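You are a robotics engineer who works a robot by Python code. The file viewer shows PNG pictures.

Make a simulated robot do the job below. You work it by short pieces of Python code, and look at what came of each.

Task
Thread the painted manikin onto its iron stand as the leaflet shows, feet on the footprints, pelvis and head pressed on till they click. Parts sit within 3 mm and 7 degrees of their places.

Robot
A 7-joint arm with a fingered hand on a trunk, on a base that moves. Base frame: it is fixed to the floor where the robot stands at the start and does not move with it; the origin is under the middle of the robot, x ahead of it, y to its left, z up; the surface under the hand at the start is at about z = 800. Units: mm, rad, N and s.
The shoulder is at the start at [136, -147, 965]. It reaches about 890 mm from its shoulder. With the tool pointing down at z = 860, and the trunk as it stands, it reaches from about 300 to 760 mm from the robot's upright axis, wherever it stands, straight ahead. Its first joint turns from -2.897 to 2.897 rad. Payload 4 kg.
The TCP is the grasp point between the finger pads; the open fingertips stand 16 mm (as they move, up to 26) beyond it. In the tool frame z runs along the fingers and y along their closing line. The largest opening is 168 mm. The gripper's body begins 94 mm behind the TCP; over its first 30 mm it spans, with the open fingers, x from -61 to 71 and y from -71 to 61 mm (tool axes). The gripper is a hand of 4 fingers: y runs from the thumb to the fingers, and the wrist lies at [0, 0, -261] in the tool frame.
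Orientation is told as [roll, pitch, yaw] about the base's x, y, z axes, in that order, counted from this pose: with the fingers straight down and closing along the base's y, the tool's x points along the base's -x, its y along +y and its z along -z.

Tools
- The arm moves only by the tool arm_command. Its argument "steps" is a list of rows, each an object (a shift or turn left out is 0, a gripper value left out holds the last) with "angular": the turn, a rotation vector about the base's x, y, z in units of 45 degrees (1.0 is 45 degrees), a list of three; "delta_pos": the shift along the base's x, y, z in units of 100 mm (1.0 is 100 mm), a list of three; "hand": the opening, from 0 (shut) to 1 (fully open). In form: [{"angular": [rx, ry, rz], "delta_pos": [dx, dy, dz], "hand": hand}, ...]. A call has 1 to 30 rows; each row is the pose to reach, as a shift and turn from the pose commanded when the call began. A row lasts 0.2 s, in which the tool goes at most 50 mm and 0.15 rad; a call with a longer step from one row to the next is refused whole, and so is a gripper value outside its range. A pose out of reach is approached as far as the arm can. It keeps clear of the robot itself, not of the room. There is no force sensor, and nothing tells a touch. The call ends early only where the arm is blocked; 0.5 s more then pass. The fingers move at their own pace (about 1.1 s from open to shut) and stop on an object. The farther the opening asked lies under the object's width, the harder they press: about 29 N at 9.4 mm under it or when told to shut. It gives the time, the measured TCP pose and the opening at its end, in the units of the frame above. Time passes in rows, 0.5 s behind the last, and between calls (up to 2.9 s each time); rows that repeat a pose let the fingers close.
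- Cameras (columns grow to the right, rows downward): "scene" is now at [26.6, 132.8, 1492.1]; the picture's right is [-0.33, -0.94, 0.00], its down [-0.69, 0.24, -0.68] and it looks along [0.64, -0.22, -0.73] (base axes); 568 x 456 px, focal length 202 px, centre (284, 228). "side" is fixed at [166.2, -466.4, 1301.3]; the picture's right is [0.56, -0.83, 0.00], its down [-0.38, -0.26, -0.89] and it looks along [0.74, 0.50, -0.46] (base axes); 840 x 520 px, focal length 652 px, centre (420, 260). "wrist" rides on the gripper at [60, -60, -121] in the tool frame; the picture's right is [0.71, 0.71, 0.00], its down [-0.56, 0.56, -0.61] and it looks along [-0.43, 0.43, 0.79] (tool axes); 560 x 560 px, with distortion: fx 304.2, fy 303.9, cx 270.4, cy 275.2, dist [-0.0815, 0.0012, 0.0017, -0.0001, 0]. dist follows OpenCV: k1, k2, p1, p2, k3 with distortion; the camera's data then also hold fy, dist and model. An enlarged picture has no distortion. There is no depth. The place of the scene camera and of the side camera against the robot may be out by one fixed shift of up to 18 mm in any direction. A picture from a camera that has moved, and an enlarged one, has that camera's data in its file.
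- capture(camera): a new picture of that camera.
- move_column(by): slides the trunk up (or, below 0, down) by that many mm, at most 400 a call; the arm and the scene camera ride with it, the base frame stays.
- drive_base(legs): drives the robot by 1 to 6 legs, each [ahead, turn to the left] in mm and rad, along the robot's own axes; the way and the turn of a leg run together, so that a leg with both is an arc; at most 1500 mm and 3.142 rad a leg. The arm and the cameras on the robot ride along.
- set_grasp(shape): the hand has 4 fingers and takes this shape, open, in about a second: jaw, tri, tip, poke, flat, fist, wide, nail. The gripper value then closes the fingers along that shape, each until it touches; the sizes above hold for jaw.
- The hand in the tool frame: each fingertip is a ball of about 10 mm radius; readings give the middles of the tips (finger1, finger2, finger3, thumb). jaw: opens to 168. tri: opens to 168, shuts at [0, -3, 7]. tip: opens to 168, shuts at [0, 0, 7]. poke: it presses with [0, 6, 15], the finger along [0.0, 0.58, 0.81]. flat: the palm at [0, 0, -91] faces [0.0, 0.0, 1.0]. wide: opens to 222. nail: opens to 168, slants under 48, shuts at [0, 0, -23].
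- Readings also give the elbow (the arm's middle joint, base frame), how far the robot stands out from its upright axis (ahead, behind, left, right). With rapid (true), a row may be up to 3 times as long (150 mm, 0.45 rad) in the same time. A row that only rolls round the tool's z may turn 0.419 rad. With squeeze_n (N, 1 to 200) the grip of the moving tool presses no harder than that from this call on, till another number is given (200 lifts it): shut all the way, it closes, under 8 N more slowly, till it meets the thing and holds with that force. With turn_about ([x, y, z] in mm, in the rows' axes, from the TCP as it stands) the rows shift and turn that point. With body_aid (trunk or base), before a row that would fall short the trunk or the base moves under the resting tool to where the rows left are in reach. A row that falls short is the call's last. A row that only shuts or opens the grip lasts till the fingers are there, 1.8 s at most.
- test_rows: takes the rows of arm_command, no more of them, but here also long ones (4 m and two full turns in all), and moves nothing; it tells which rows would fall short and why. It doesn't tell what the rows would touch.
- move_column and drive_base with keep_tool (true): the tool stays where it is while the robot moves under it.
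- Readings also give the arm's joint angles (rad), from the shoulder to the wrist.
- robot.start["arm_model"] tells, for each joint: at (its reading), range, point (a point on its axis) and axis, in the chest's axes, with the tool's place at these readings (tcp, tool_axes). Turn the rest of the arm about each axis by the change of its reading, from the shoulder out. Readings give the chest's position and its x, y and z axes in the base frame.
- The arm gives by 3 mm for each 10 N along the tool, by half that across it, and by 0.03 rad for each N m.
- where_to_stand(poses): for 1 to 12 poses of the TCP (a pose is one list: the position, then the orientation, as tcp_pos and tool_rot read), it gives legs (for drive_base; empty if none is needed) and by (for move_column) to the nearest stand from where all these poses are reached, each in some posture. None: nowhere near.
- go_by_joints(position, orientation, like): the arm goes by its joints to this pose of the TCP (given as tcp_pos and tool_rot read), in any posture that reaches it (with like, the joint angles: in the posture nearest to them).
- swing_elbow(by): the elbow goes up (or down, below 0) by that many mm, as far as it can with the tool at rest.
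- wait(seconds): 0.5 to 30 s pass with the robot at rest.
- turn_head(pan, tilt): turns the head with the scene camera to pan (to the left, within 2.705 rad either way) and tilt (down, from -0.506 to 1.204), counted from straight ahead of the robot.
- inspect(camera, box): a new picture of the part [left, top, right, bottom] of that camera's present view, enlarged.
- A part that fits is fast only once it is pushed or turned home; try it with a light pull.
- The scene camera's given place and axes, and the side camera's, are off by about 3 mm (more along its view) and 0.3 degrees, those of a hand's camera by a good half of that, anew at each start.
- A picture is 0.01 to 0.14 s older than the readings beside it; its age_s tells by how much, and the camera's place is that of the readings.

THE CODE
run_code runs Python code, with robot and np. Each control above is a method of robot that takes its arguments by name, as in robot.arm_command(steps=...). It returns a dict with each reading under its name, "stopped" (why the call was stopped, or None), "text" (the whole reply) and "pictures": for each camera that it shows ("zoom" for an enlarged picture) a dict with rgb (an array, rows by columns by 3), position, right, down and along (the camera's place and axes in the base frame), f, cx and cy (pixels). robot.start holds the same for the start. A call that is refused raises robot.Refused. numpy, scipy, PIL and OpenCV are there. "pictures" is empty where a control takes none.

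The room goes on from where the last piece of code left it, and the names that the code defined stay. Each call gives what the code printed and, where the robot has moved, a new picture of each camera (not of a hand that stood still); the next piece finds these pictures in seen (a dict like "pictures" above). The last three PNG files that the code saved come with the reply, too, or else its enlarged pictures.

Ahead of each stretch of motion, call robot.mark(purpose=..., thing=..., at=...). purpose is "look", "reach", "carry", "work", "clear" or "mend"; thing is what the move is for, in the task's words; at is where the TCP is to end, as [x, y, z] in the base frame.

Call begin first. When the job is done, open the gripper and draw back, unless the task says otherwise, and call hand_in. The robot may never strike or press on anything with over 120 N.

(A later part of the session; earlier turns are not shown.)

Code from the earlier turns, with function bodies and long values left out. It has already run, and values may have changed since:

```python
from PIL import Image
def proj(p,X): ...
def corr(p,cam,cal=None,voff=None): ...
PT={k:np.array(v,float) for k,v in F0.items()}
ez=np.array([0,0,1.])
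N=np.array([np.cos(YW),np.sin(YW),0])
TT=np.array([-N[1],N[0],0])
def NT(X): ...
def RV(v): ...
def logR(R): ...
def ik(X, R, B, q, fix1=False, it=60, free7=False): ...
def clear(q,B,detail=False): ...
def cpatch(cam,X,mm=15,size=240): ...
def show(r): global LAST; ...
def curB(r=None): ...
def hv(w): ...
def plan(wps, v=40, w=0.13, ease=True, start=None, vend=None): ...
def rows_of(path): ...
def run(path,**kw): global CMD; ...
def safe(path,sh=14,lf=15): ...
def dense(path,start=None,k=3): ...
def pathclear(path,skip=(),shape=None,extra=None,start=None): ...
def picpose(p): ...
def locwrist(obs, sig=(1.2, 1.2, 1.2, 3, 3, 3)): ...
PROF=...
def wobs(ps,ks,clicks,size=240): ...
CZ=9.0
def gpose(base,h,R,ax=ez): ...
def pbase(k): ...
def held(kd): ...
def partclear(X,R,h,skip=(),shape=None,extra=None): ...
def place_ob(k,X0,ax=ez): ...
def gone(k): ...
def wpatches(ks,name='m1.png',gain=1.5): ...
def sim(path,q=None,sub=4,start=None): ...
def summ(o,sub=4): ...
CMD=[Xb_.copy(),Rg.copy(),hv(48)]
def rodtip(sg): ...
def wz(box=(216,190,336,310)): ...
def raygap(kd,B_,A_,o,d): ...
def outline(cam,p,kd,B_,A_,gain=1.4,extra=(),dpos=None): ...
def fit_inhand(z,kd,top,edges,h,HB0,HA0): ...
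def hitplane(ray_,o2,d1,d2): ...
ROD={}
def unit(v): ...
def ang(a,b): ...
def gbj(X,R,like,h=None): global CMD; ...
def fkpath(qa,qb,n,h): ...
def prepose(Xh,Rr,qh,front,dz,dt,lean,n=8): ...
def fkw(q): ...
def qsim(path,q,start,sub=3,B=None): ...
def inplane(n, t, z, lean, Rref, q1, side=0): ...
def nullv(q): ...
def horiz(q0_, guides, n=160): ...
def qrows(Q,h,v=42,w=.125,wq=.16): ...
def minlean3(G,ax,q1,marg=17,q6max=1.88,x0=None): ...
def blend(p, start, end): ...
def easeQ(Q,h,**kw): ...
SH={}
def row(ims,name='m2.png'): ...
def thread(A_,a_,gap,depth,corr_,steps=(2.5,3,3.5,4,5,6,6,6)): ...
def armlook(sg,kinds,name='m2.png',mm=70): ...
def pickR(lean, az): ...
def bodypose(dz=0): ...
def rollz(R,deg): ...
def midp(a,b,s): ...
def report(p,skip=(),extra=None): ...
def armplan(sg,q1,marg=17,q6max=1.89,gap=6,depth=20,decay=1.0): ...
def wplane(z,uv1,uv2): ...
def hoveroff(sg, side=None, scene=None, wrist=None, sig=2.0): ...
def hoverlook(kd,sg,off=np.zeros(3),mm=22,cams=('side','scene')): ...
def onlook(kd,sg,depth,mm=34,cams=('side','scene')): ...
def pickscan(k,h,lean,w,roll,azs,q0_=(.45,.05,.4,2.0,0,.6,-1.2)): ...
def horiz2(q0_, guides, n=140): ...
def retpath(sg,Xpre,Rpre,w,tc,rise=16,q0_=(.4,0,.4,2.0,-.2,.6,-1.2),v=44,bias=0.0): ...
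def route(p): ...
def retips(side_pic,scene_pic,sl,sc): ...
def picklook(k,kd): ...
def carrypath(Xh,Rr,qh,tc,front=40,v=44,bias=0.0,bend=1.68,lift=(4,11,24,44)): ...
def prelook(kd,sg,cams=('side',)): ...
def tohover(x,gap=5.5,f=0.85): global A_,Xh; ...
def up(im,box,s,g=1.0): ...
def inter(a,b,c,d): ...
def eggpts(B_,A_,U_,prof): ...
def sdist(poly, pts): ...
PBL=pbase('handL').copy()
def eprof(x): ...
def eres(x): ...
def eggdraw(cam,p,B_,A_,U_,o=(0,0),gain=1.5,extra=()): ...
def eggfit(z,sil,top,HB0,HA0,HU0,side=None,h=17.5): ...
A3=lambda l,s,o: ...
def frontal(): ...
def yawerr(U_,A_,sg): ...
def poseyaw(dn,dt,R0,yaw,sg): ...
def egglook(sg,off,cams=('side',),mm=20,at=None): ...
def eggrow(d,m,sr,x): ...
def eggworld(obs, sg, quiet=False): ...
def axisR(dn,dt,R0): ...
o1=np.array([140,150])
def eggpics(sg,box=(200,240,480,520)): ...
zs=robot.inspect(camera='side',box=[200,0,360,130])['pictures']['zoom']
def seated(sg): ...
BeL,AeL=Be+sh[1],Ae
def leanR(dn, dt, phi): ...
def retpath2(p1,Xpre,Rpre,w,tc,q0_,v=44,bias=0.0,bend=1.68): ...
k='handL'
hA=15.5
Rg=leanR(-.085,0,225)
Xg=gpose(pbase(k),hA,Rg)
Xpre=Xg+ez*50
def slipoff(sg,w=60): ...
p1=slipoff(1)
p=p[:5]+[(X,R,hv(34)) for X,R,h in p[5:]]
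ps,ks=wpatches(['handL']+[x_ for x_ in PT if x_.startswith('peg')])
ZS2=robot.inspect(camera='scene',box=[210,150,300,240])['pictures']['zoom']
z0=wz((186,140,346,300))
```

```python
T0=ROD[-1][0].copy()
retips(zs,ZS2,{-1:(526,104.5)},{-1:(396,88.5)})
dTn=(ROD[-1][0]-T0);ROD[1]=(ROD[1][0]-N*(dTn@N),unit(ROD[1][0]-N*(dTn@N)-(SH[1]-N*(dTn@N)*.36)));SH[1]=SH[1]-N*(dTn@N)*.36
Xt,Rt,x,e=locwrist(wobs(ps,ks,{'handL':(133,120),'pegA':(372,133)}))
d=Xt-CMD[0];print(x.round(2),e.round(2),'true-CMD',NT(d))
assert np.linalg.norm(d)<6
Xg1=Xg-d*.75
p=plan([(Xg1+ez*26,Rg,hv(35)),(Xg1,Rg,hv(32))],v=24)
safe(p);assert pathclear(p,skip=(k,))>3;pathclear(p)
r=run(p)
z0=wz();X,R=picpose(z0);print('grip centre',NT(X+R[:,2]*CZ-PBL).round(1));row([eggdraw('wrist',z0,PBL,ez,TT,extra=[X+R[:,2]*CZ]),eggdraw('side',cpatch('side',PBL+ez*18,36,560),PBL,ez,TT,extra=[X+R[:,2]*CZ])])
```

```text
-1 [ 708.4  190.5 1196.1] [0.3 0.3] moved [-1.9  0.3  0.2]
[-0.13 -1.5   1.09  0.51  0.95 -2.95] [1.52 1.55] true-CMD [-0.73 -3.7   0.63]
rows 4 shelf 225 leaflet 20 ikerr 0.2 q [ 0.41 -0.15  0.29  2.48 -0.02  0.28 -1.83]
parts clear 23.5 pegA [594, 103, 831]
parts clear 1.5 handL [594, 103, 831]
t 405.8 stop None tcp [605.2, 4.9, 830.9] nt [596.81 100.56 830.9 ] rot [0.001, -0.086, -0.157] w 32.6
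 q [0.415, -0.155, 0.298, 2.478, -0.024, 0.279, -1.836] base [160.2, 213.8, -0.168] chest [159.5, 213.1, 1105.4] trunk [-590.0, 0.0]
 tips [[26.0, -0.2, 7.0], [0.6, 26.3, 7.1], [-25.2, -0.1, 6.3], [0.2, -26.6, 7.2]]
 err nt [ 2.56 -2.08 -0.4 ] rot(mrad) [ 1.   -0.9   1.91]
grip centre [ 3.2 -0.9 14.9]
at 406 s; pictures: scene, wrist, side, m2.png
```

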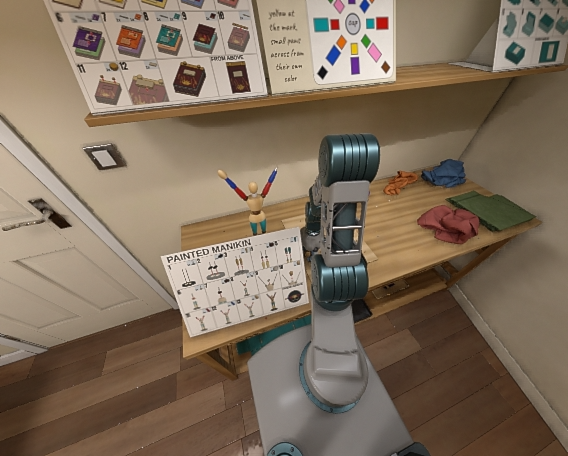

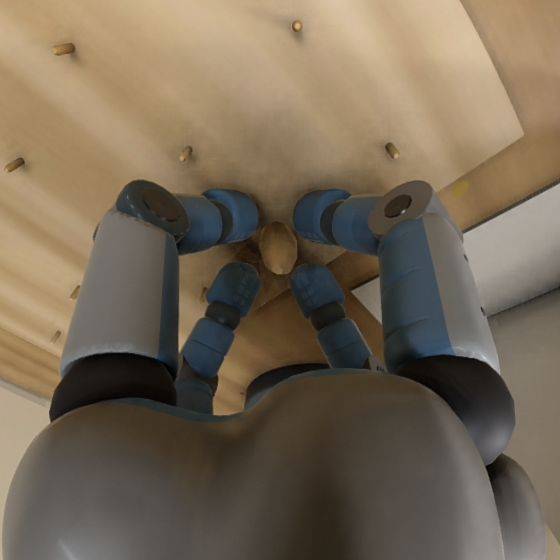

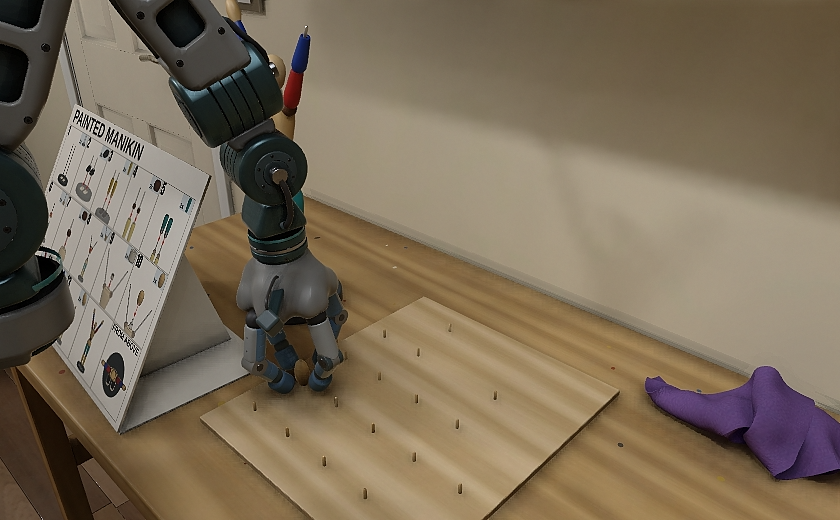

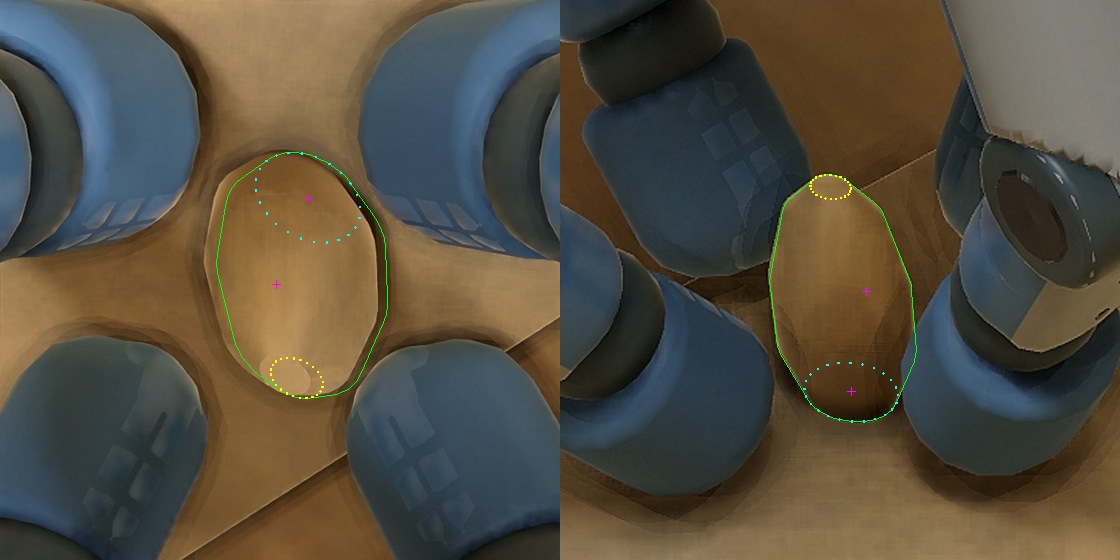

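```python
Xc_=CMD[0]-N*2.5+TT*0.1
r=run([(Xc_,Rg,hv(29)),(Xc_,Rg,hv(26)),(Xc_,Rg,0)],squeeze_n=1.6)
z1=wz();X,R=picpose(z1);print('grip centre',NT(X+R[:,2]*CZ-PBL).round(1));eggdraw('wrist',z1,PBL+N*.75-TT*.75,ez,TT,extra=[X+R[:,2]*CZ]).save('m2.png')
HA=Rg.T@ez;HU=Rg.T@TT;HB=np.array([0,0,CZ])-HA*15;HC=HB+HA*17.5
sg=-1;T_,a_=ROD[sg]
Gh=T_+a_*(6+15)
for q1_ in (.1,.2):
    try:
        z,q6_=minlean3(Gh,a_,q1_,17,1.89);w_=-NT(z);R_=poseyaw(w_[0],w_[1],leanR(w_[0],w_[1],225),0,-1);A_=R_@HA;X_=T_+A_*6-R_@HB
        q,e=ik(X_,R_,curB(),np.r_[q6_,-2.2],fix1=True);print(q1_,w_.round(2),'pw %.1f'%ang(A_,a_),NT(A_-a_).round(2),'yaw %.1f'%yawerr(R_@HU,A_,-1),q.round(2),round(e,1),clear(q,curB()))
    except AssertionError: print(q1_,'none')
```

```text
t 412.1 stop None tcp [602.2, 5.1, 831.2] nt [593.81 100.28 831.2 ] rot [0.001, -0.086, -0.158] w 15.5
 q [0.417, -0.155, 0.293, 2.487, -0.024, 0.276, -1.838] base [160.2, 213.8, -0.168] chest [159.4, 213.0, 1105.4] trunk [-590.0, 0.0]
 tips [[17.3, 0.6, 7.6], [0.3, 18.8, 6.8], [-14.4, 0.2, 6.9], [0.2, -18.3, 6.4]]
 err nt [ 2.07 -2.46 -0.1 ] rot(mrad) [ 1.   -0.9   0.91]
grip centre [-0.3 -0.8 14.8]
0.1 [-0.18 -0.24  0.95] pw 13.1 [-0.06  0.21  0.08] yaw 0.0 [ 0.1  -0.    0.22  1.01  0.97  1.89 -2.49] 0.0 (19, 'hand', 78, 'l1')
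0.2 [-0.18 -0.26  0.95] pw 12.3 [-0.05  0.19  0.07] yaw 0.0 [ 0.2  -0.15  0.22  1.    1.    1.89 -2.47] 0.0 (19, 'hand', 79, 'l1')
at 412 s; pictures: scene, wrist, side, m2.png
```

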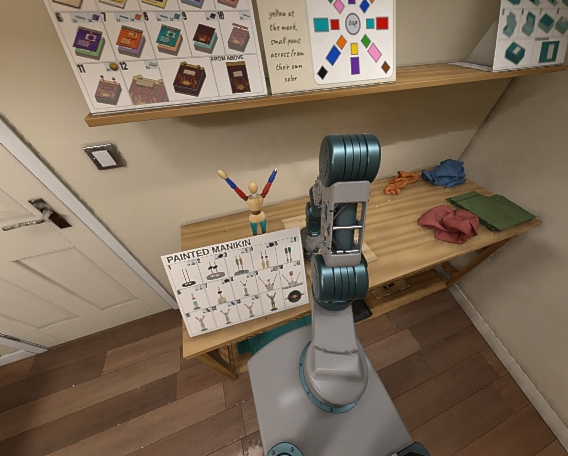

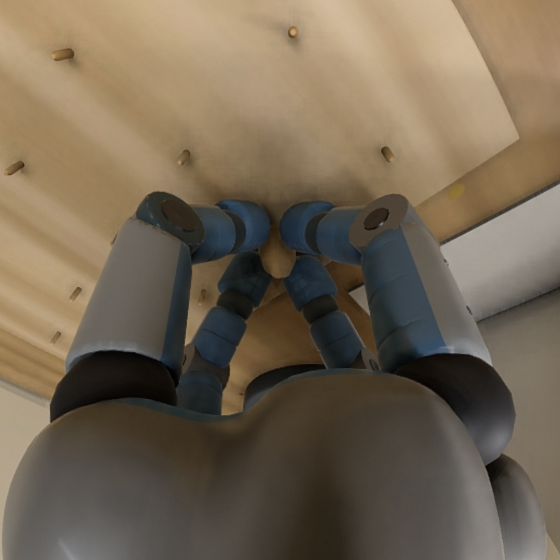

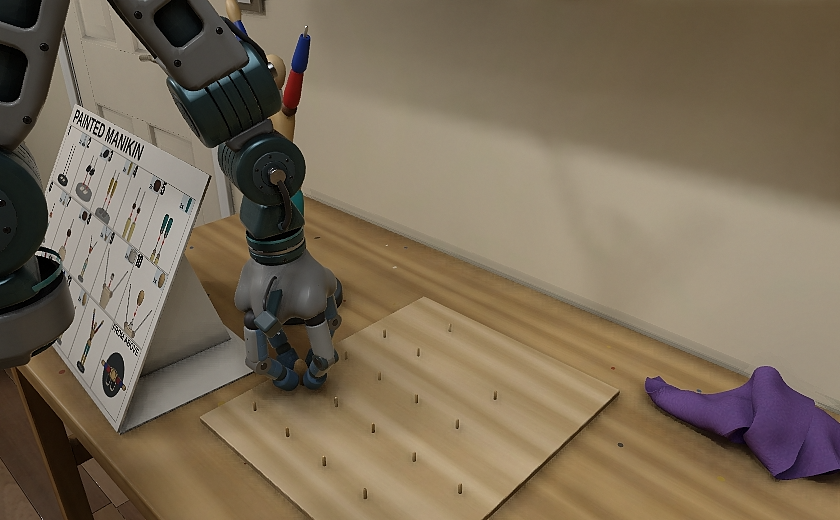

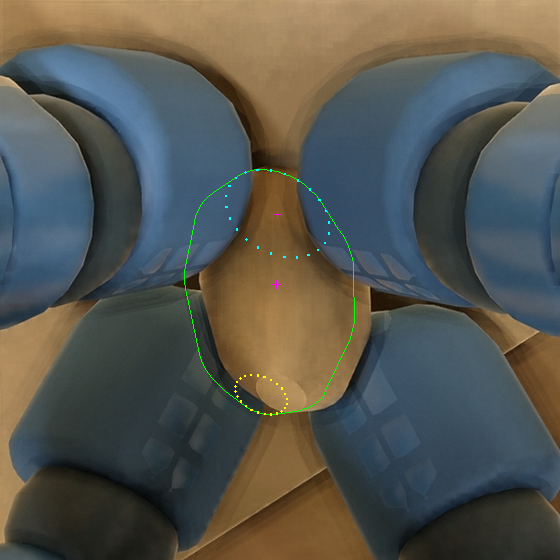

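```python
Xh,Rr,qh=X_,R_,q
for tc in (70,95):
    p=carrypath(Xh,Rr,qh,tc,lift=(4,10,20,40),bias=0.003);report(p,skip=(k,),extra=held('hand'));route(p)
```

```text
19 mm [4, 6, 10, 20, 42, 42, 42, 42, 42, 42, 42, 42, 39, 37, 20, 19, 19, 13, 6] rot max 0.099
 tilt 0.01 step 0.25 err 0.2 end [ 0.71 -0.91  0.19  1.03  1.09  1.83 -2.32]
 tilt -0.01 step 0.24 err 0.2 end [ 0.3  -0.31  0.07  1.18  1.08  1.85 -2.49]
shelf 54 hand err 0.2 maxstep 0.26 q5 [-0.04 1.11] q6max 1.84 qend [ 0.5  -0.62  0.11  1.13  1.11  1.84 -2.42]
rows 19 min shelf (54, 'hand') min leaflet (21, 'j6') max ik err 0.2 q end [ 0.54 -0.68  0.12  1.11  1.11  1.83 -2.4 ]
parts clear 32.8 chestp [665, 183, 1228]
[[592, 103, 835], [592, 103, 851], [614, 101, 907], [646, 97, 985], [668, 91, 1066], [674, 82, 1150], [642, 77, 1222], [646, 131, 1233], [653, 168, 1230], [665, 183, 1228]]
19 mm [4, 6, 10, 20, 42, 42, 42, 42, 42, 42, 42, 42, 40, 32, 16, 14, 15, 11, 5] rot max 0.088
 tilt 0.01 step 0.25 err 0.2 end [ 0.71 -0.91  0.19  1.03  1.09  1.83 -2.32]
 tilt -0.01 step 0.24 err 0.2 end [ 0.29 -0.3   0.07  1.18  1.08  1.85 -2.5 ]
shelf 54 hand err 0.2 maxstep 0.25 q5 [-0.04 1.11] q6max 1.84 qend [ 0.5  -0.61  0.11  1.13  1.11  1.84 -2.42]
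rows 19 min shelf (54, 'hand') min leaflet (21, 'j6') max ik err 0.2 q end [ 0.54 -0.67  0.12  1.11  1.11  1.83 -2.4 ]
parts clear 32.8 chestp [665, 183, 1228]
[[592, 103, 835], [592, 103, 851], [614, 102, 907], [647, 101, 983], [670, 100, 1064], [679, 98, 1146], [649, 100, 1222], [648, 143, 1233], [654, 171, 1230], [665, 183, 1228]]
at 412 s; pictures: none, as the robot has not moved
```

```python
p=carrypath(Xh,Rr,qh,85,lift=(4,10,20,40),bias=-0.004);report(p,skip=(k,),extra=held('hand'))
gone(k);kd='hand'
robot.mark(purpose='carry',thing='wooden hand',at=[float(x_) for x_ in Xh])
r=run(p)
S=bodypose()
B_=CMD[0]+CMD[1]@HB
PP={'side':cpatch('side',B_+ez*6,20,560),'scene':cpatch('scene',B_+ez*6,20,560),'in':wz()};X,R=picpose(PP['in'])
row([eggdraw(c,PP[c],X+R@HB,R@HA,R@HU) for c in ('side','scene')]+[eggdraw('wrist',PP['in'],X+R@HB,R@HA,R@HU)])
a=up(PP['in']['rgb'].astype(float),(140,150,420,430),3,1.9);b=up(PP['side']['rgb'].astype(float),(140,140,420,420),3,1.8)
Image.fromarray(np.hstack([np.array(a),np.array(b)])).save('m1.png')
```

```text
19 mm [4, 6, 10, 20, 42, 42, 42, 42, 42, 42, 42, 42, 40, 34, 17, 16, 16, 12, 5] rot max 0.092
 tilt 0.01 step 0.26 err 0.2 end [ 0.58 -0.72  0.14  1.09  1.12  1.84 -2.4 ]
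 tilt -0.01 step 0.36 err 0.2 end [ 0.16 -0.08  0.06  1.19  1.06  1.87 -2.55]
shelf 54 hand err 0.2 maxstep 0.25 q5 [-0.03 1.11] q6max 1.85 qend [ 0.36 -0.41  0.08  1.17  1.11  1.85 -2.49]
rows 19 min shelf (54, 'hand') min leaflet (21, 'j6') max ik err 0.1 q end [ 0.4  -0.47  0.09  1.16  1.11  1.85 -2.47]
parts clear 32.8 chestp [665, 183, 1228]
t 416.4 stop None tcp [685.6, 72.8, 1227.5] nt [ 665.46  180.32 1227.5 ] rot [0.278, -0.142, -0.296] w 14.6
 q [0.408, -0.475, 0.091, 1.157, 1.101, 1.848, -2.461] base [160.2, 213.8, -0.168] chest [159.5, 213.0, 1105.4] trunk [-590.0, 0.0]
 tips [[16.2, -0.2, 6.6], [0.3, 18.8, 6.8], [-15.9, -0.3, 6.1], [0.2, -18.3, 6.4]]
 err nt [ 0.68 -2.25 -0.34] rot(mrad) [-2.76  5.48  2.14]
body vs clicked (across, up): [(0.0, 0.0), (0.0, 0.0), (-0.17, 0.0), (0.17, 0.0)]
at 416 s; pictures: scene, wrist, side, m2.png, m1.png
```

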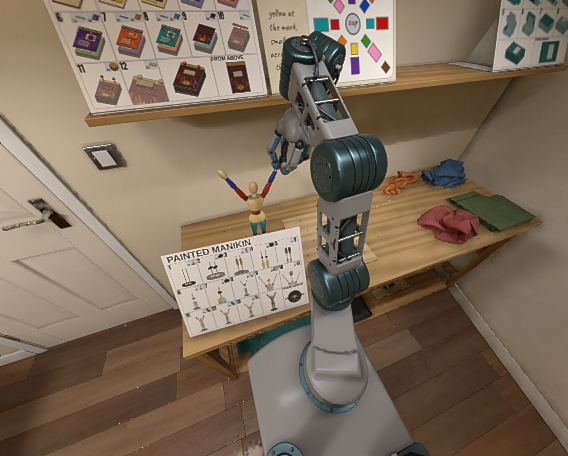

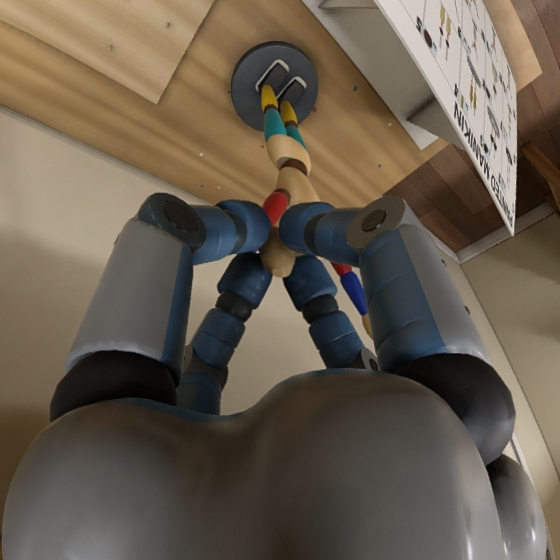

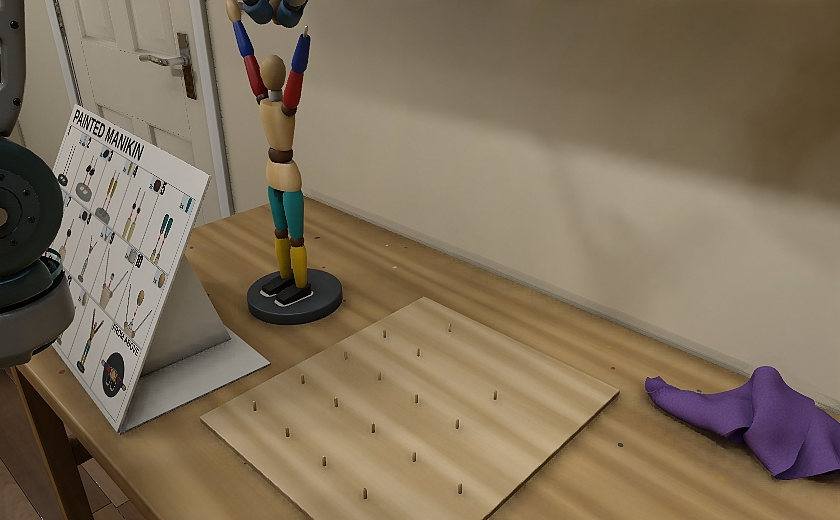

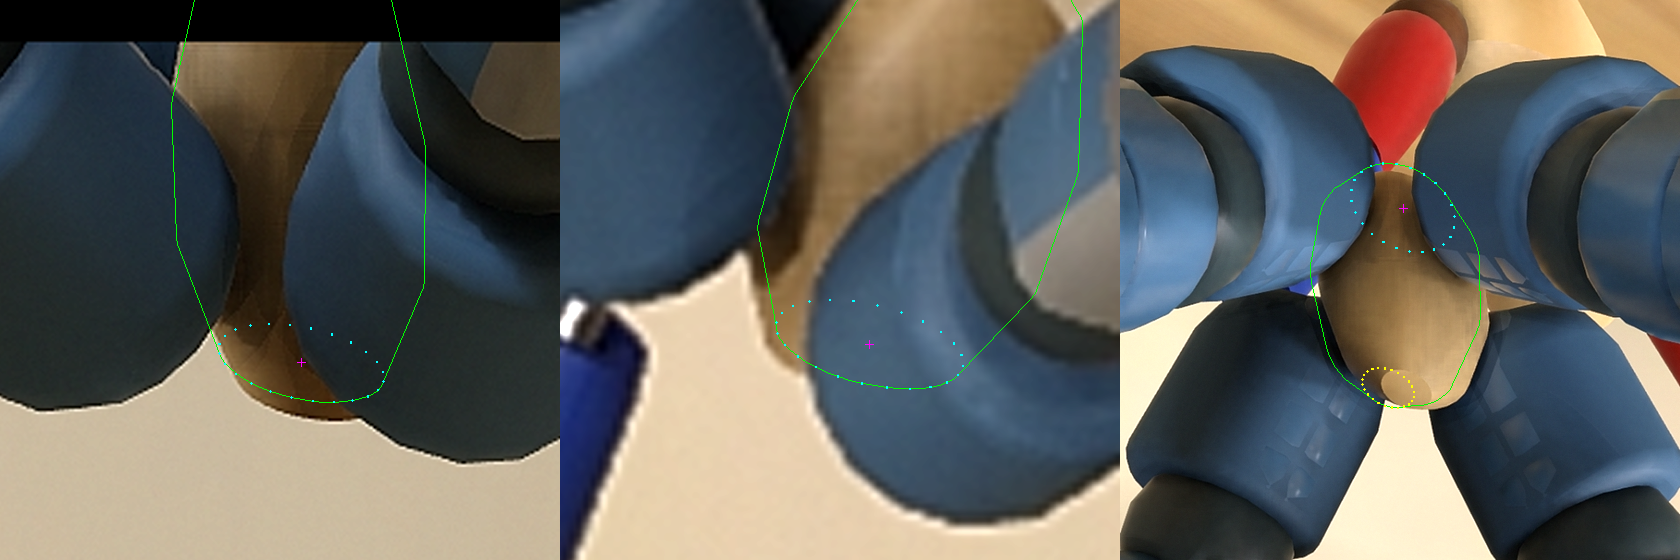

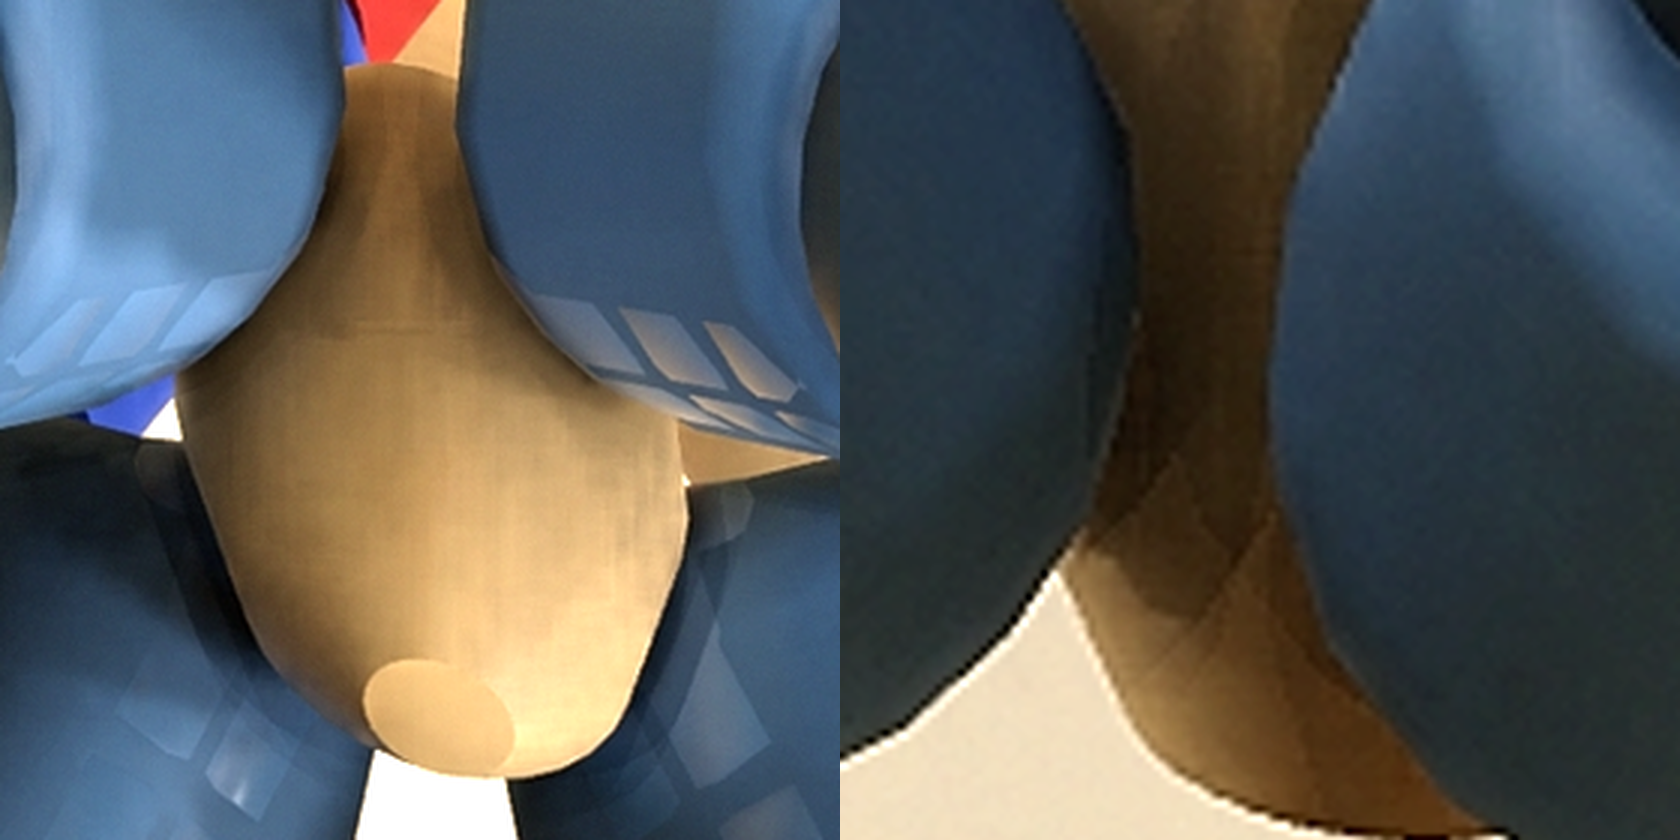

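```python
sil=A3([(348,67),(385,62),(420,67),(455,82),(678,425),(688,510),(660,605),(622,718),(590,758),(520,778),(450,775),(380,748),(330,722),(275,668),(240,595),(205,500),(180,420),(177,385)],3,o1)
top=A3([(363,700),(375,672),(410,659),(460,667),(500,698),(515,735),(503,766),(460,774),(410,762),(375,735)],3,o1)
sd=dict(p=PP['side'],sil=np.vstack([A3([(1060,575),(1100,655),(1135,735),(1180,785),(1260,820),(1350,837),(1450,838)],3,np.array([140-280,140])),[(181,45),(176,80)]]))
b,a,u,off,ims=eggfit(PP['in'],sil,top,HB,HA,HU,side=sd,h=15);X,R=picpose(PP['in']);row(ims+[eggdraw('scene',PP['scene'],X+R@b+off,R@a,R@u)])
print('true-cmd at base',NT(X+R@b+off-CMD[0]-CMD[1]@b).round(1),'yaw %.1f pw %.1f'%(yawerr(Rr@u,Rr@a,-1),ang(Rr@a,a_)),NT(Rr@a-a_).round(2))
```

```text
cost 16.6 n 47 B [ 0.7  0.4 23.3] A [-0.01  0.02 -1.  ] lean 1.3 lean az 128 major az 91 centre [0.4 0.7 8.3] off [-0.1 -0.9 -2.1] chamfer r 3.6 sd deg [0.3 0.2 1.2]
true-cmd at base [-0.4 -3.  -1.5] yaw -0.2 pw 15.1 [-0.12  0.22  0.07]
at 416 s; pictures: m2.png
```

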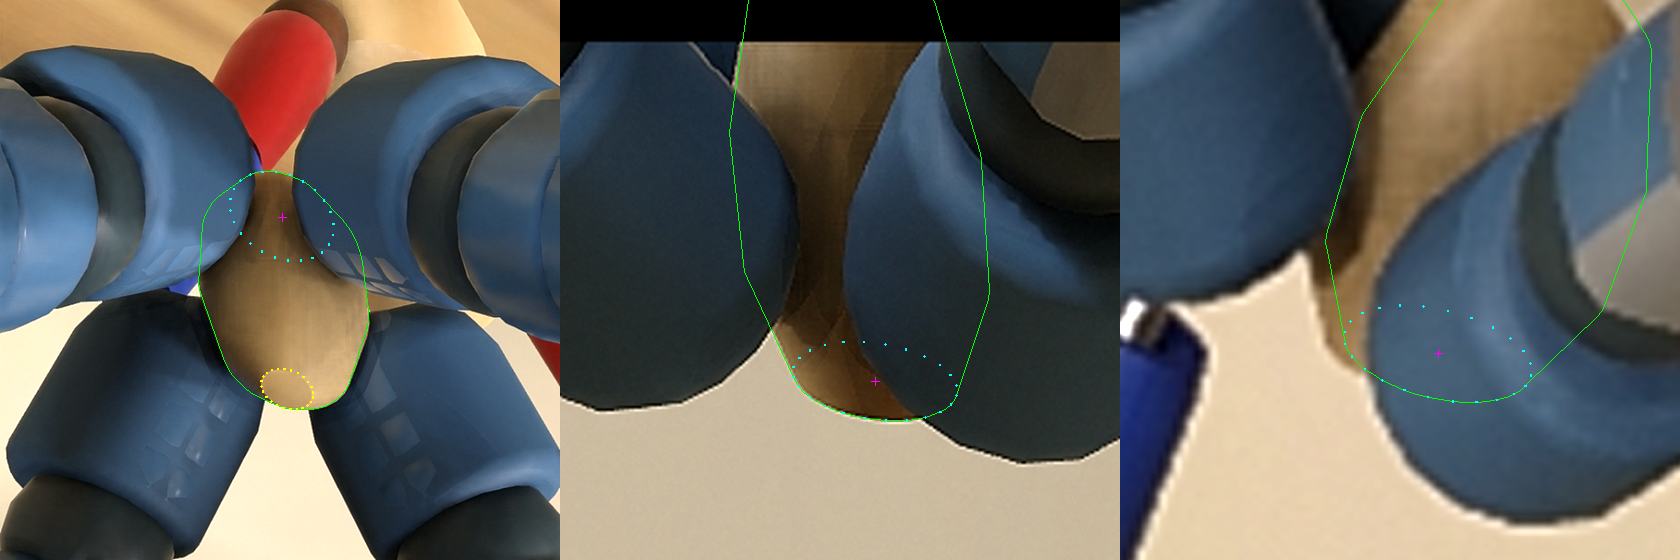

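```python
HB,HA,HU=b,a,u;HC=HB+HA*15
x,g,lat=hoveroff(-1,side=(PP['side'],315,381),scene=(PP['scene'],301,353))
def hovpath(R1,x,gap=5.5):
    A_=R1@HA;B1=T_+A_*gap-x;B0=CMD[0]+CMD[1]@HB;rv=logR(R1@CMD[1].T);p=[]
    for s,e_ in ((.2,.6),(.5,1.5),(.78,1.8),(.94,1.1),(1,0)):
        R_=RV(rv*s)@CMD[1];p.append((B0+(B1-B0)*s+ez*e_-R_@HB,R_,0))
    return p
for dn in (-.18,-.15,-.13):
  for dt in (-.26,-.29,-.32):
    R_=poseyaw(dn,dt,Rr,0,-1);p=hovpath(R_,x*.7);pe=p+[(p[-1][0]-a_*s,R_,0) for s in (6,12,17)];o1_=sim(p);o2_=sim(pe)
    print(dn,dt,'pw %.1f'%ang(R_@HA,a_),'shelf',min(o[0] for o in o1_),o2_[-1][0],'err %.1f'%max(o[2] for o in o2_),o1_[-1][3].round(2),o2_[-1][3].round(2))
```

```text
true-cmd [ 0.37 -2.01 -1.63] reading says [ 0.55 -2.3  -0.37] res [ 0.  -0.   0.1 -0.  -0.   0. ] | gap 14.9 lateral [-37.24   0.13  -6.28] piece-wire 15.1
-0.18 -0.26 pw 14.9 shelf 20 28 err 0.0 [ 0.38 -0.43  0.24  0.98  1.04  1.87 -2.41] [ 0.39 -0.48  0.25  1.01  1.2   1.84 -2.54]
-0.18 -0.29 pw 13.4 shelf 21 28 err 0.0 [ 0.4  -0.43  0.26  0.96  1.08  1.9  -2.47] [ 0.4  -0.47  0.27  1.    1.24  1.87 -2.59]
-0.18 -0.32 pw 11.9 shelf 22 29 err 0.0 [ 0.42 -0.43  0.27  0.94  1.12  1.93 -2.52] [ 0.42 -0.47  0.29  0.98  1.27  1.9  -2.64]
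-0.15 -0.26 pw 14.2 shelf 18 24 err 0.1 [ 0.38 -0.41  0.25  0.96  0.94  1.9  -2.34] [ 0.38 -0.45  0.26  1.    1.09  1.86 -2.45]
-0.15 -0.29 pw 12.6 shelf 18 25 err 0.1 [ 0.39 -0.41  0.27  0.94  0.99  1.93 -2.39] [ 0.4  -0.45  0.28  0.98  1.13  1.89 -2.51]
-0.15 -0.32 pw 11.0 shelf 19 26 err 0.1 [ 0.41 -0.41  0.29  0.92  1.03  1.96 -2.45] [ 0.41 -0.45  0.3   0.97  1.17  1.92 -2.56]
-0.13 -0.26 pw 13.9 shelf 15 22 err 0.1 [ 0.37 -0.39  0.27  0.94  0.88  1.91 -2.29] [ 0.38 -0.44  0.27  0.99  1.02  1.87 -2.4 ]
-0.13 -0.29 pw 12.2 shelf 15 23 err 0.1 [ 0.39 -0.39  0.29  0.92  0.93  1.94 -2.35] [ 0.39 -0.44  0.29  0.97  1.07  1.9  -2.46]
-0.13 -0.32 pw 10.5 shelf 16 24 err 0.1 [ 0.4  -0.4   0.3   0.9   0.97  1.97 -2.4 ] [ 0.4  -0.44  0.31  0.95  1.11  1.93 -2.51]
at 416 s; pictures: none, as the robot has not moved
```

```python
for dn,dt in ((-.15,-.26),(-.15,-.29),(-.15,-.32),(-.15,-.36)):
    R_=poseyaw(dn,dt,Rr,0,-1);p=hovpath(R_,x*.7);pe=p+[(p[-1][0]-a_*s,R_,0) for s in (6,12,17)]
    print(dn,dt,robot.test_rows(steps=rows_of(pe))['text'][:420]);print()
```

```text
-0.15 -0.26 every row is in reach
fingertips at the last pose, as now bent (base frame): [[713.0, 84.0, 1201.0], [732.0, 97.0, 1208.0], [743.0, 75.0, 1206.0], [724.0, 62.0, 1198.0]]

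-0.15 -0.29 every row is in reach
fingertips at the last pose, as now bent (base frame): [[713.0, 83.0, 1201.0], [732.0, 96.0, 1208.0], [743.0, 74.0, 1205.0], [724.0, 62.0, 1197.0]]

-0.15 -0.32 every row is in reach
fingertips at the last pose, as now bent (base frame): [[712.0, 82.0, 1201.0], [732.0, 95.0, 1209.0], [743.0, 73.0, 1205.0], [724.0, 61.0, 1196.0]]

-0.15 -0.36 every row is in reach
fingertips at the last pose, as now bent (base frame): [[712.0, 82.0, 1200.0], [732.0, 94.0, 1209.0], [743.0, 72.0, 1205.0], [724.0, 61.0, 1195.0]]
at 416 s; pictures: scene, wrist, side
```

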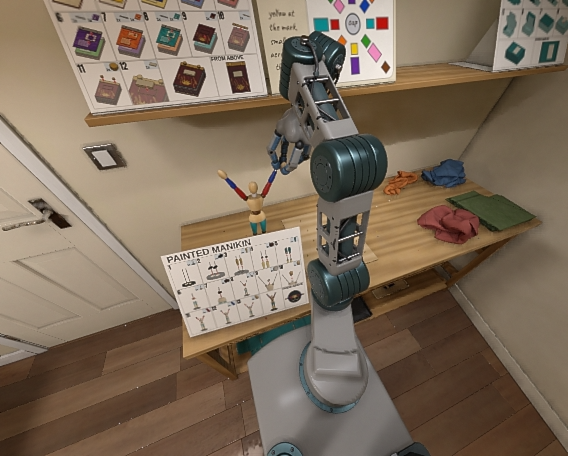

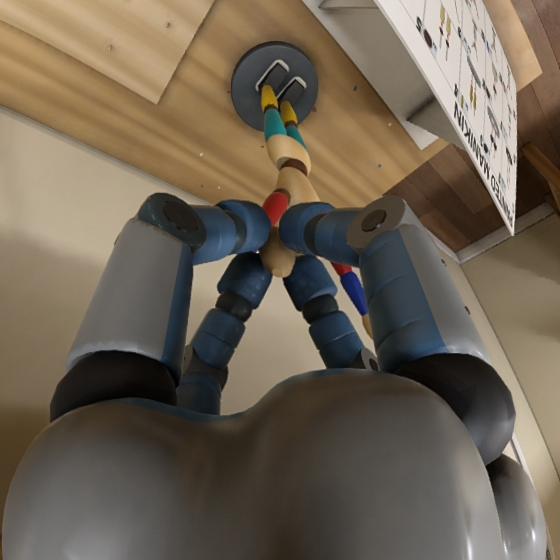

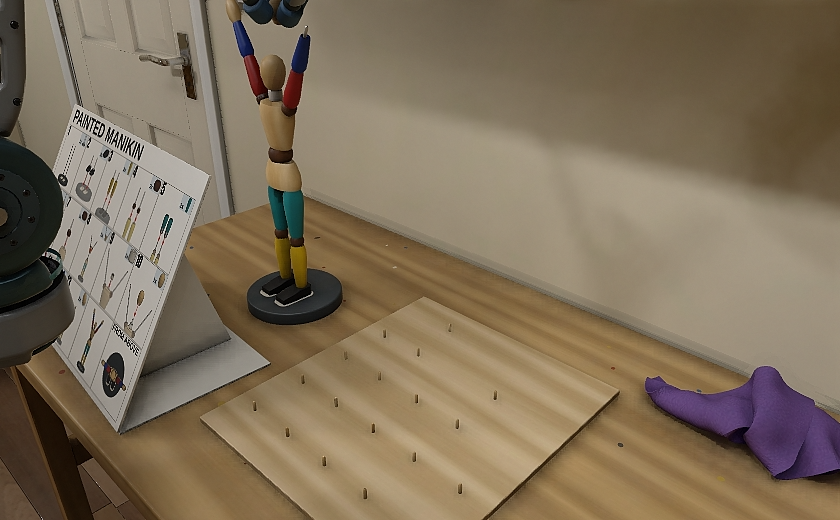

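```python
Rr=poseyaw(-.15,-.29,Rr,0,-1);p=hovpath(Rr,x*.7);print(summ(sim(p)))
r=run(p)
def egghover(sg,x):
    T_,a_=ROD[sg];P={c:cpatch(c,T_+a_*2,20,560) for c in ('side','scene')};P['in']=wz();X,R=picpose(P['in']);B_=CMD[0]+CMD[1]@HB+x
    row([eggdraw(c,P[c],B_,CMD[1]@HA,CMD[1]@HU,extra=[T_]) for c in ('side','scene')]+[eggdraw('wrist',P['in'],X+R@HB,R@HA,R@HU,extra=[T_-a_*s for s in range(12,100,12)])]);print([proj(corr(P[c],c),B_).round(0) for c in ('side','scene')],[proj(corr(P[c],c),T_).round(0) for c in ('side','scene')]);return P
HP=egghover(-1,x*.7)
```

```text
shelf 18 hand err 0.1 maxstep 0.06 q5 [0.99 1.11] q6max 1.93 qend [ 0.39 -0.41  0.27  0.94  0.99  1.93 -2.39]
t 417.8 stop None tcp [724.8, 67.9, 1222.9] nt [ 704.94  181.68 1222.9 ] rot [0.31, -0.121, -0.285] w 14.6
 q [0.396, -0.414, 0.267, 0.949, 1.004, 1.918, -2.41] base [160.2, 213.8, -0.168] chest [159.5, 213.0, 1105.4] trunk [-590.0, 0.0]
 tips [[16.2, -0.2, 6.6], [0.3, 18.8, 6.8], [-15.9, -0.3, 6.1], [0.2, -18.3, 6.4]]
 err nt [ 0.47 -1.43 -1.55] rot(mrad) [-2.05 -2.79  0.72]
[array([274., 231.]), array([289., 239.])] [array([275., 305.]), array([268., 304.])]
at 418 s; pictures: scene, wrist, side, m2.png
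```

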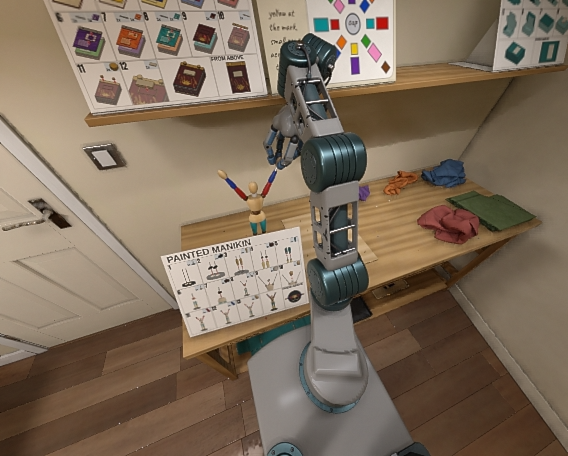

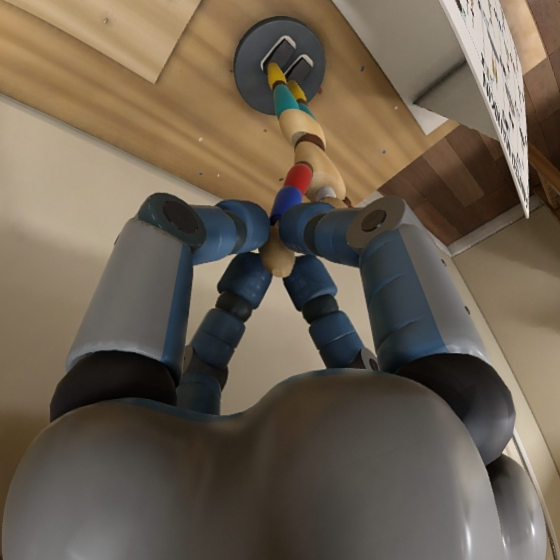

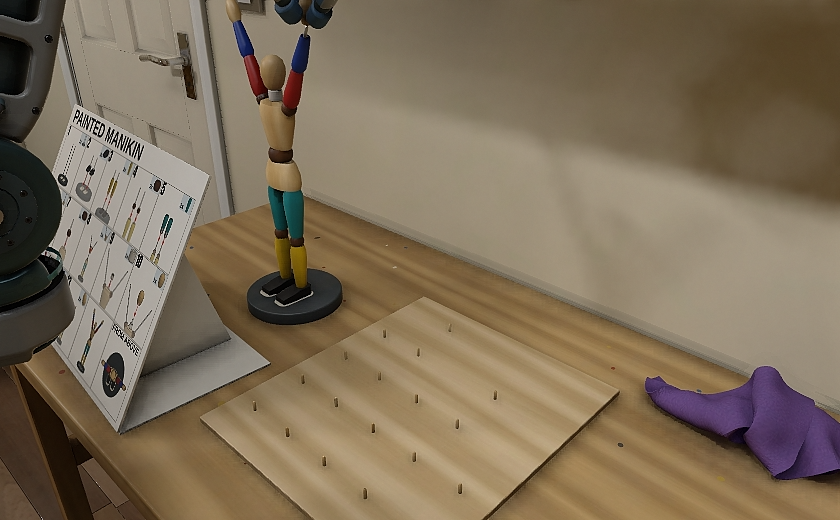

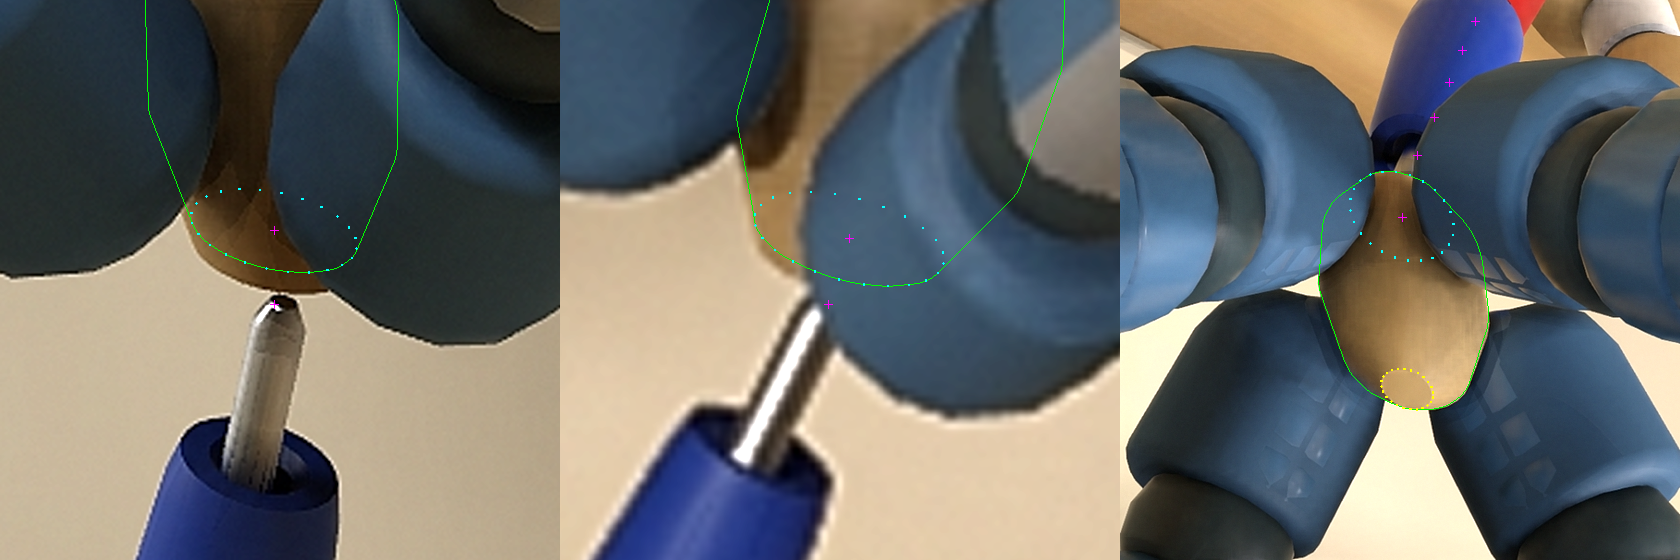

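```python
x,g,lat=hoveroff(-1,side=(HP['side'],273,253),scene=(HP['scene'],297,256))
A_=CMD[1]@HA;assert np.linalg.norm(lat)<2.5
p=[(CMD[0]-lat*.8-A_*s,CMD[1],0) for s in (1.5,g+.3,g+2.2,g+4)]
r=run(p)
HP=egghover(-1,x);S=bodypose()
```

```text
true-cmd [-0.18 -1.74 -2.53] reading says [ 0.53 -1.47 -1.56] res [ 0.1 -0.1  0.2 -0.1  0.2 -0.3] | gap 4.3 lateral [-0.6  -0.65 -0.27] piece-wire 12.6
t 418.9 stop None tcp [727.3, 71.6, 1217.0] nt [ 706.82  185.73 1217.  ] rot [0.309, -0.12, -0.285] w 14.6
 q [0.394, -0.428, 0.278, 0.956, 1.052, 1.904, -2.449] base [160.2, 213.8, -0.168] chest [159.5, 213.0, 1105.4] trunk [-590.0, 0.0]
 tips [[16.2, -0.2, 6.6], [0.3, 18.8, 6.8], [-15.9, -0.3, 6.1], [0.2, -18.3, 6.4]]
 err nt [ 0.75 -0.19  0.26] rot(mrad) [-2.91 -1.67  0.6 ]
[array([275., 359.]), array([255., 352.])] [array([275., 305.]), array([268., 304.])]
body vs clicked (across, up): [(0.0, 0.0), (0.0, 0.0), (-0.17, 0.0), (0.17, 0.0)]
at 419 s; pictures: scene, wrist, side, m2.png
```

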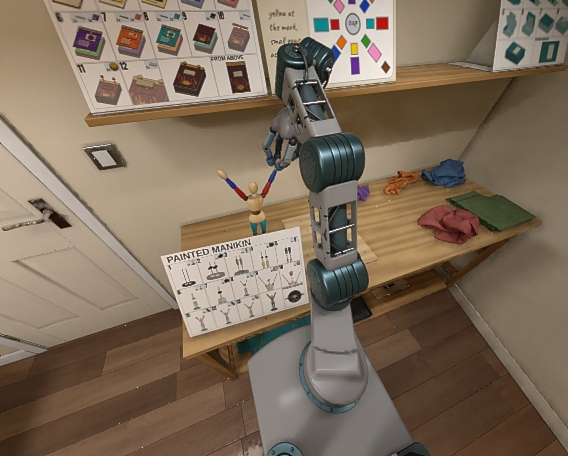

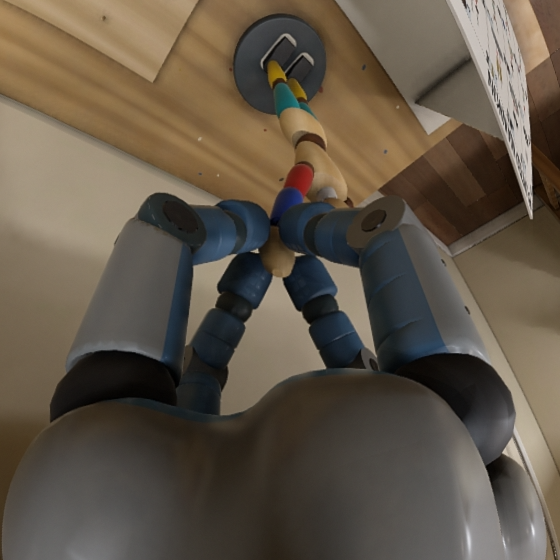

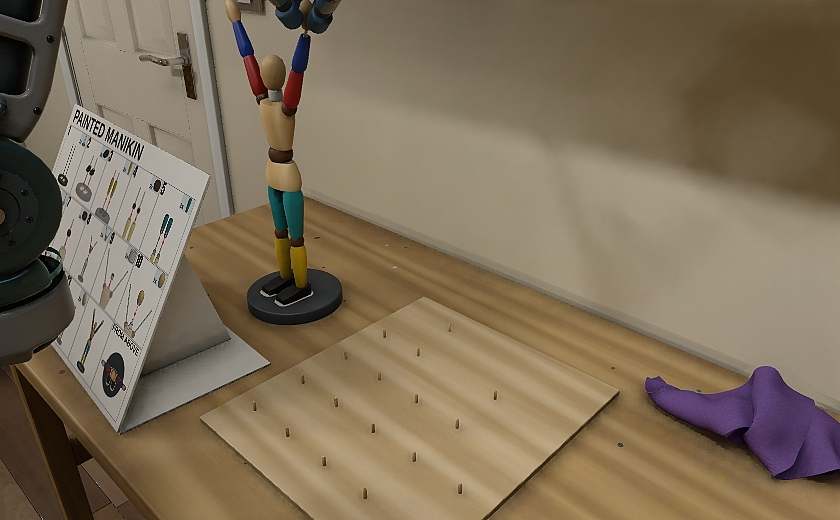

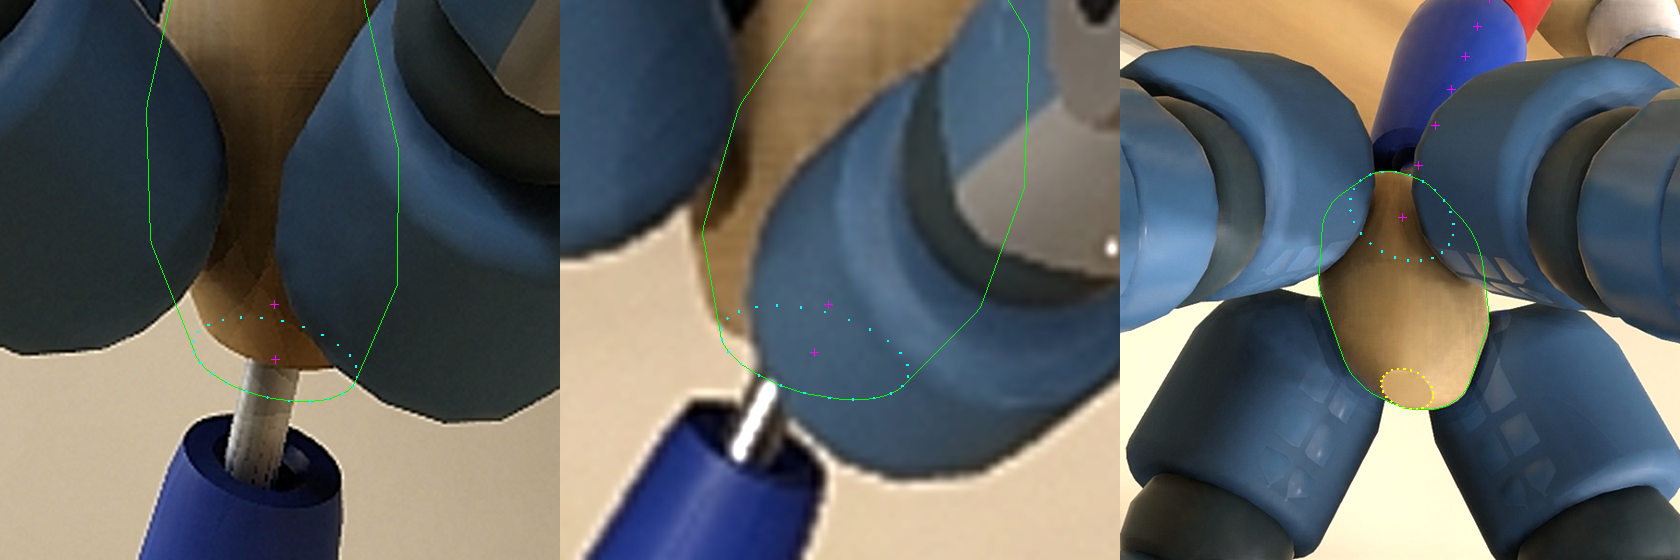

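```python
x,g,lat=hoveroff(-1,side=(HP['side'],279,329),scene=(HP['scene'],253,323))
eo=-frontal();eo=unit(eo-a_*(eo@a_))
def basepath(Bend,Rend,x,ss):
    B0=CMD[0]+CMD[1]@HB+x;rv=logR(Rend@CMD[1].T);out=[]
    for s in ss:
        R_=RV(rv*s)@CMD[1];out.append((B0+(Bend-B0)*s-R_@HB-x,R_,0))
    return out
R2=poseyaw(-.135,-.315,CMD[1],-1,-1)
p=basepath(T_-a_*8+eo*0.6+N*2.9,R2,x,(.25,.55,.82,1));print(summ(sim(p)),[NT(q_[0]-CMD[0]).round(1) for q_ in p])
r=run(p)
HP=egghover(-1,x);S=bodypose()
```

```text
true-cmd [ 0.35 -1.74 -0.49] reading says [ 0.79 -0.25  0.25] res [ 0.   0.   0.1  0.1  0.2 -0. ] | gap -2.1 lateral [0.67 0.38 0.2 ] piece-wire 12.6
shelf 20 hand err 0.0 maxstep 0.01 q5 [1.05 1.09] q6max 1.93 qend [ 0.4  -0.42  0.31  0.94  1.09  1.93 -2.47] [array([ 0.6,  0.4, -1.4]), array([ 1.4,  0.9, -3.1]), array([ 2.1,  1.3, -4.7]), array([ 2.6,  1.6, -5.7])]
t 420.0 stop None tcp [729.7, 71.6, 1211.4] nt [ 709.19  186.11 1211.4 ] rot [0.332, -0.097, -0.294] w 14.6
 q [0.4, -0.424, 0.311, 0.939, 1.077, 1.93, -2.466] base [160.2, 213.8, -0.168] chest [159.6, 213.0, 1105.4] trunk [-590.0, 0.0]
 tips [[16.2, -0.2, 6.6], [0.3, 18.8, 6.8], [-15.9, -0.3, 6.1], [0.2, -18.3, 6.4]]
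 err nt [ 0.57 -1.41  0.36] rot(mrad) [-5.06 -0.56  2.81]
[array([290., 403.]), array([215., 383.])] [array([275., 305.]), array([268., 304.])]
body vs clicked (across, up): [(0.0, 0.0), (0.0, 0.0), (-0.17, 0.0), (0.17, 0.0)]
at 420 s; pictures: scene, wrist, side, m2.png
```

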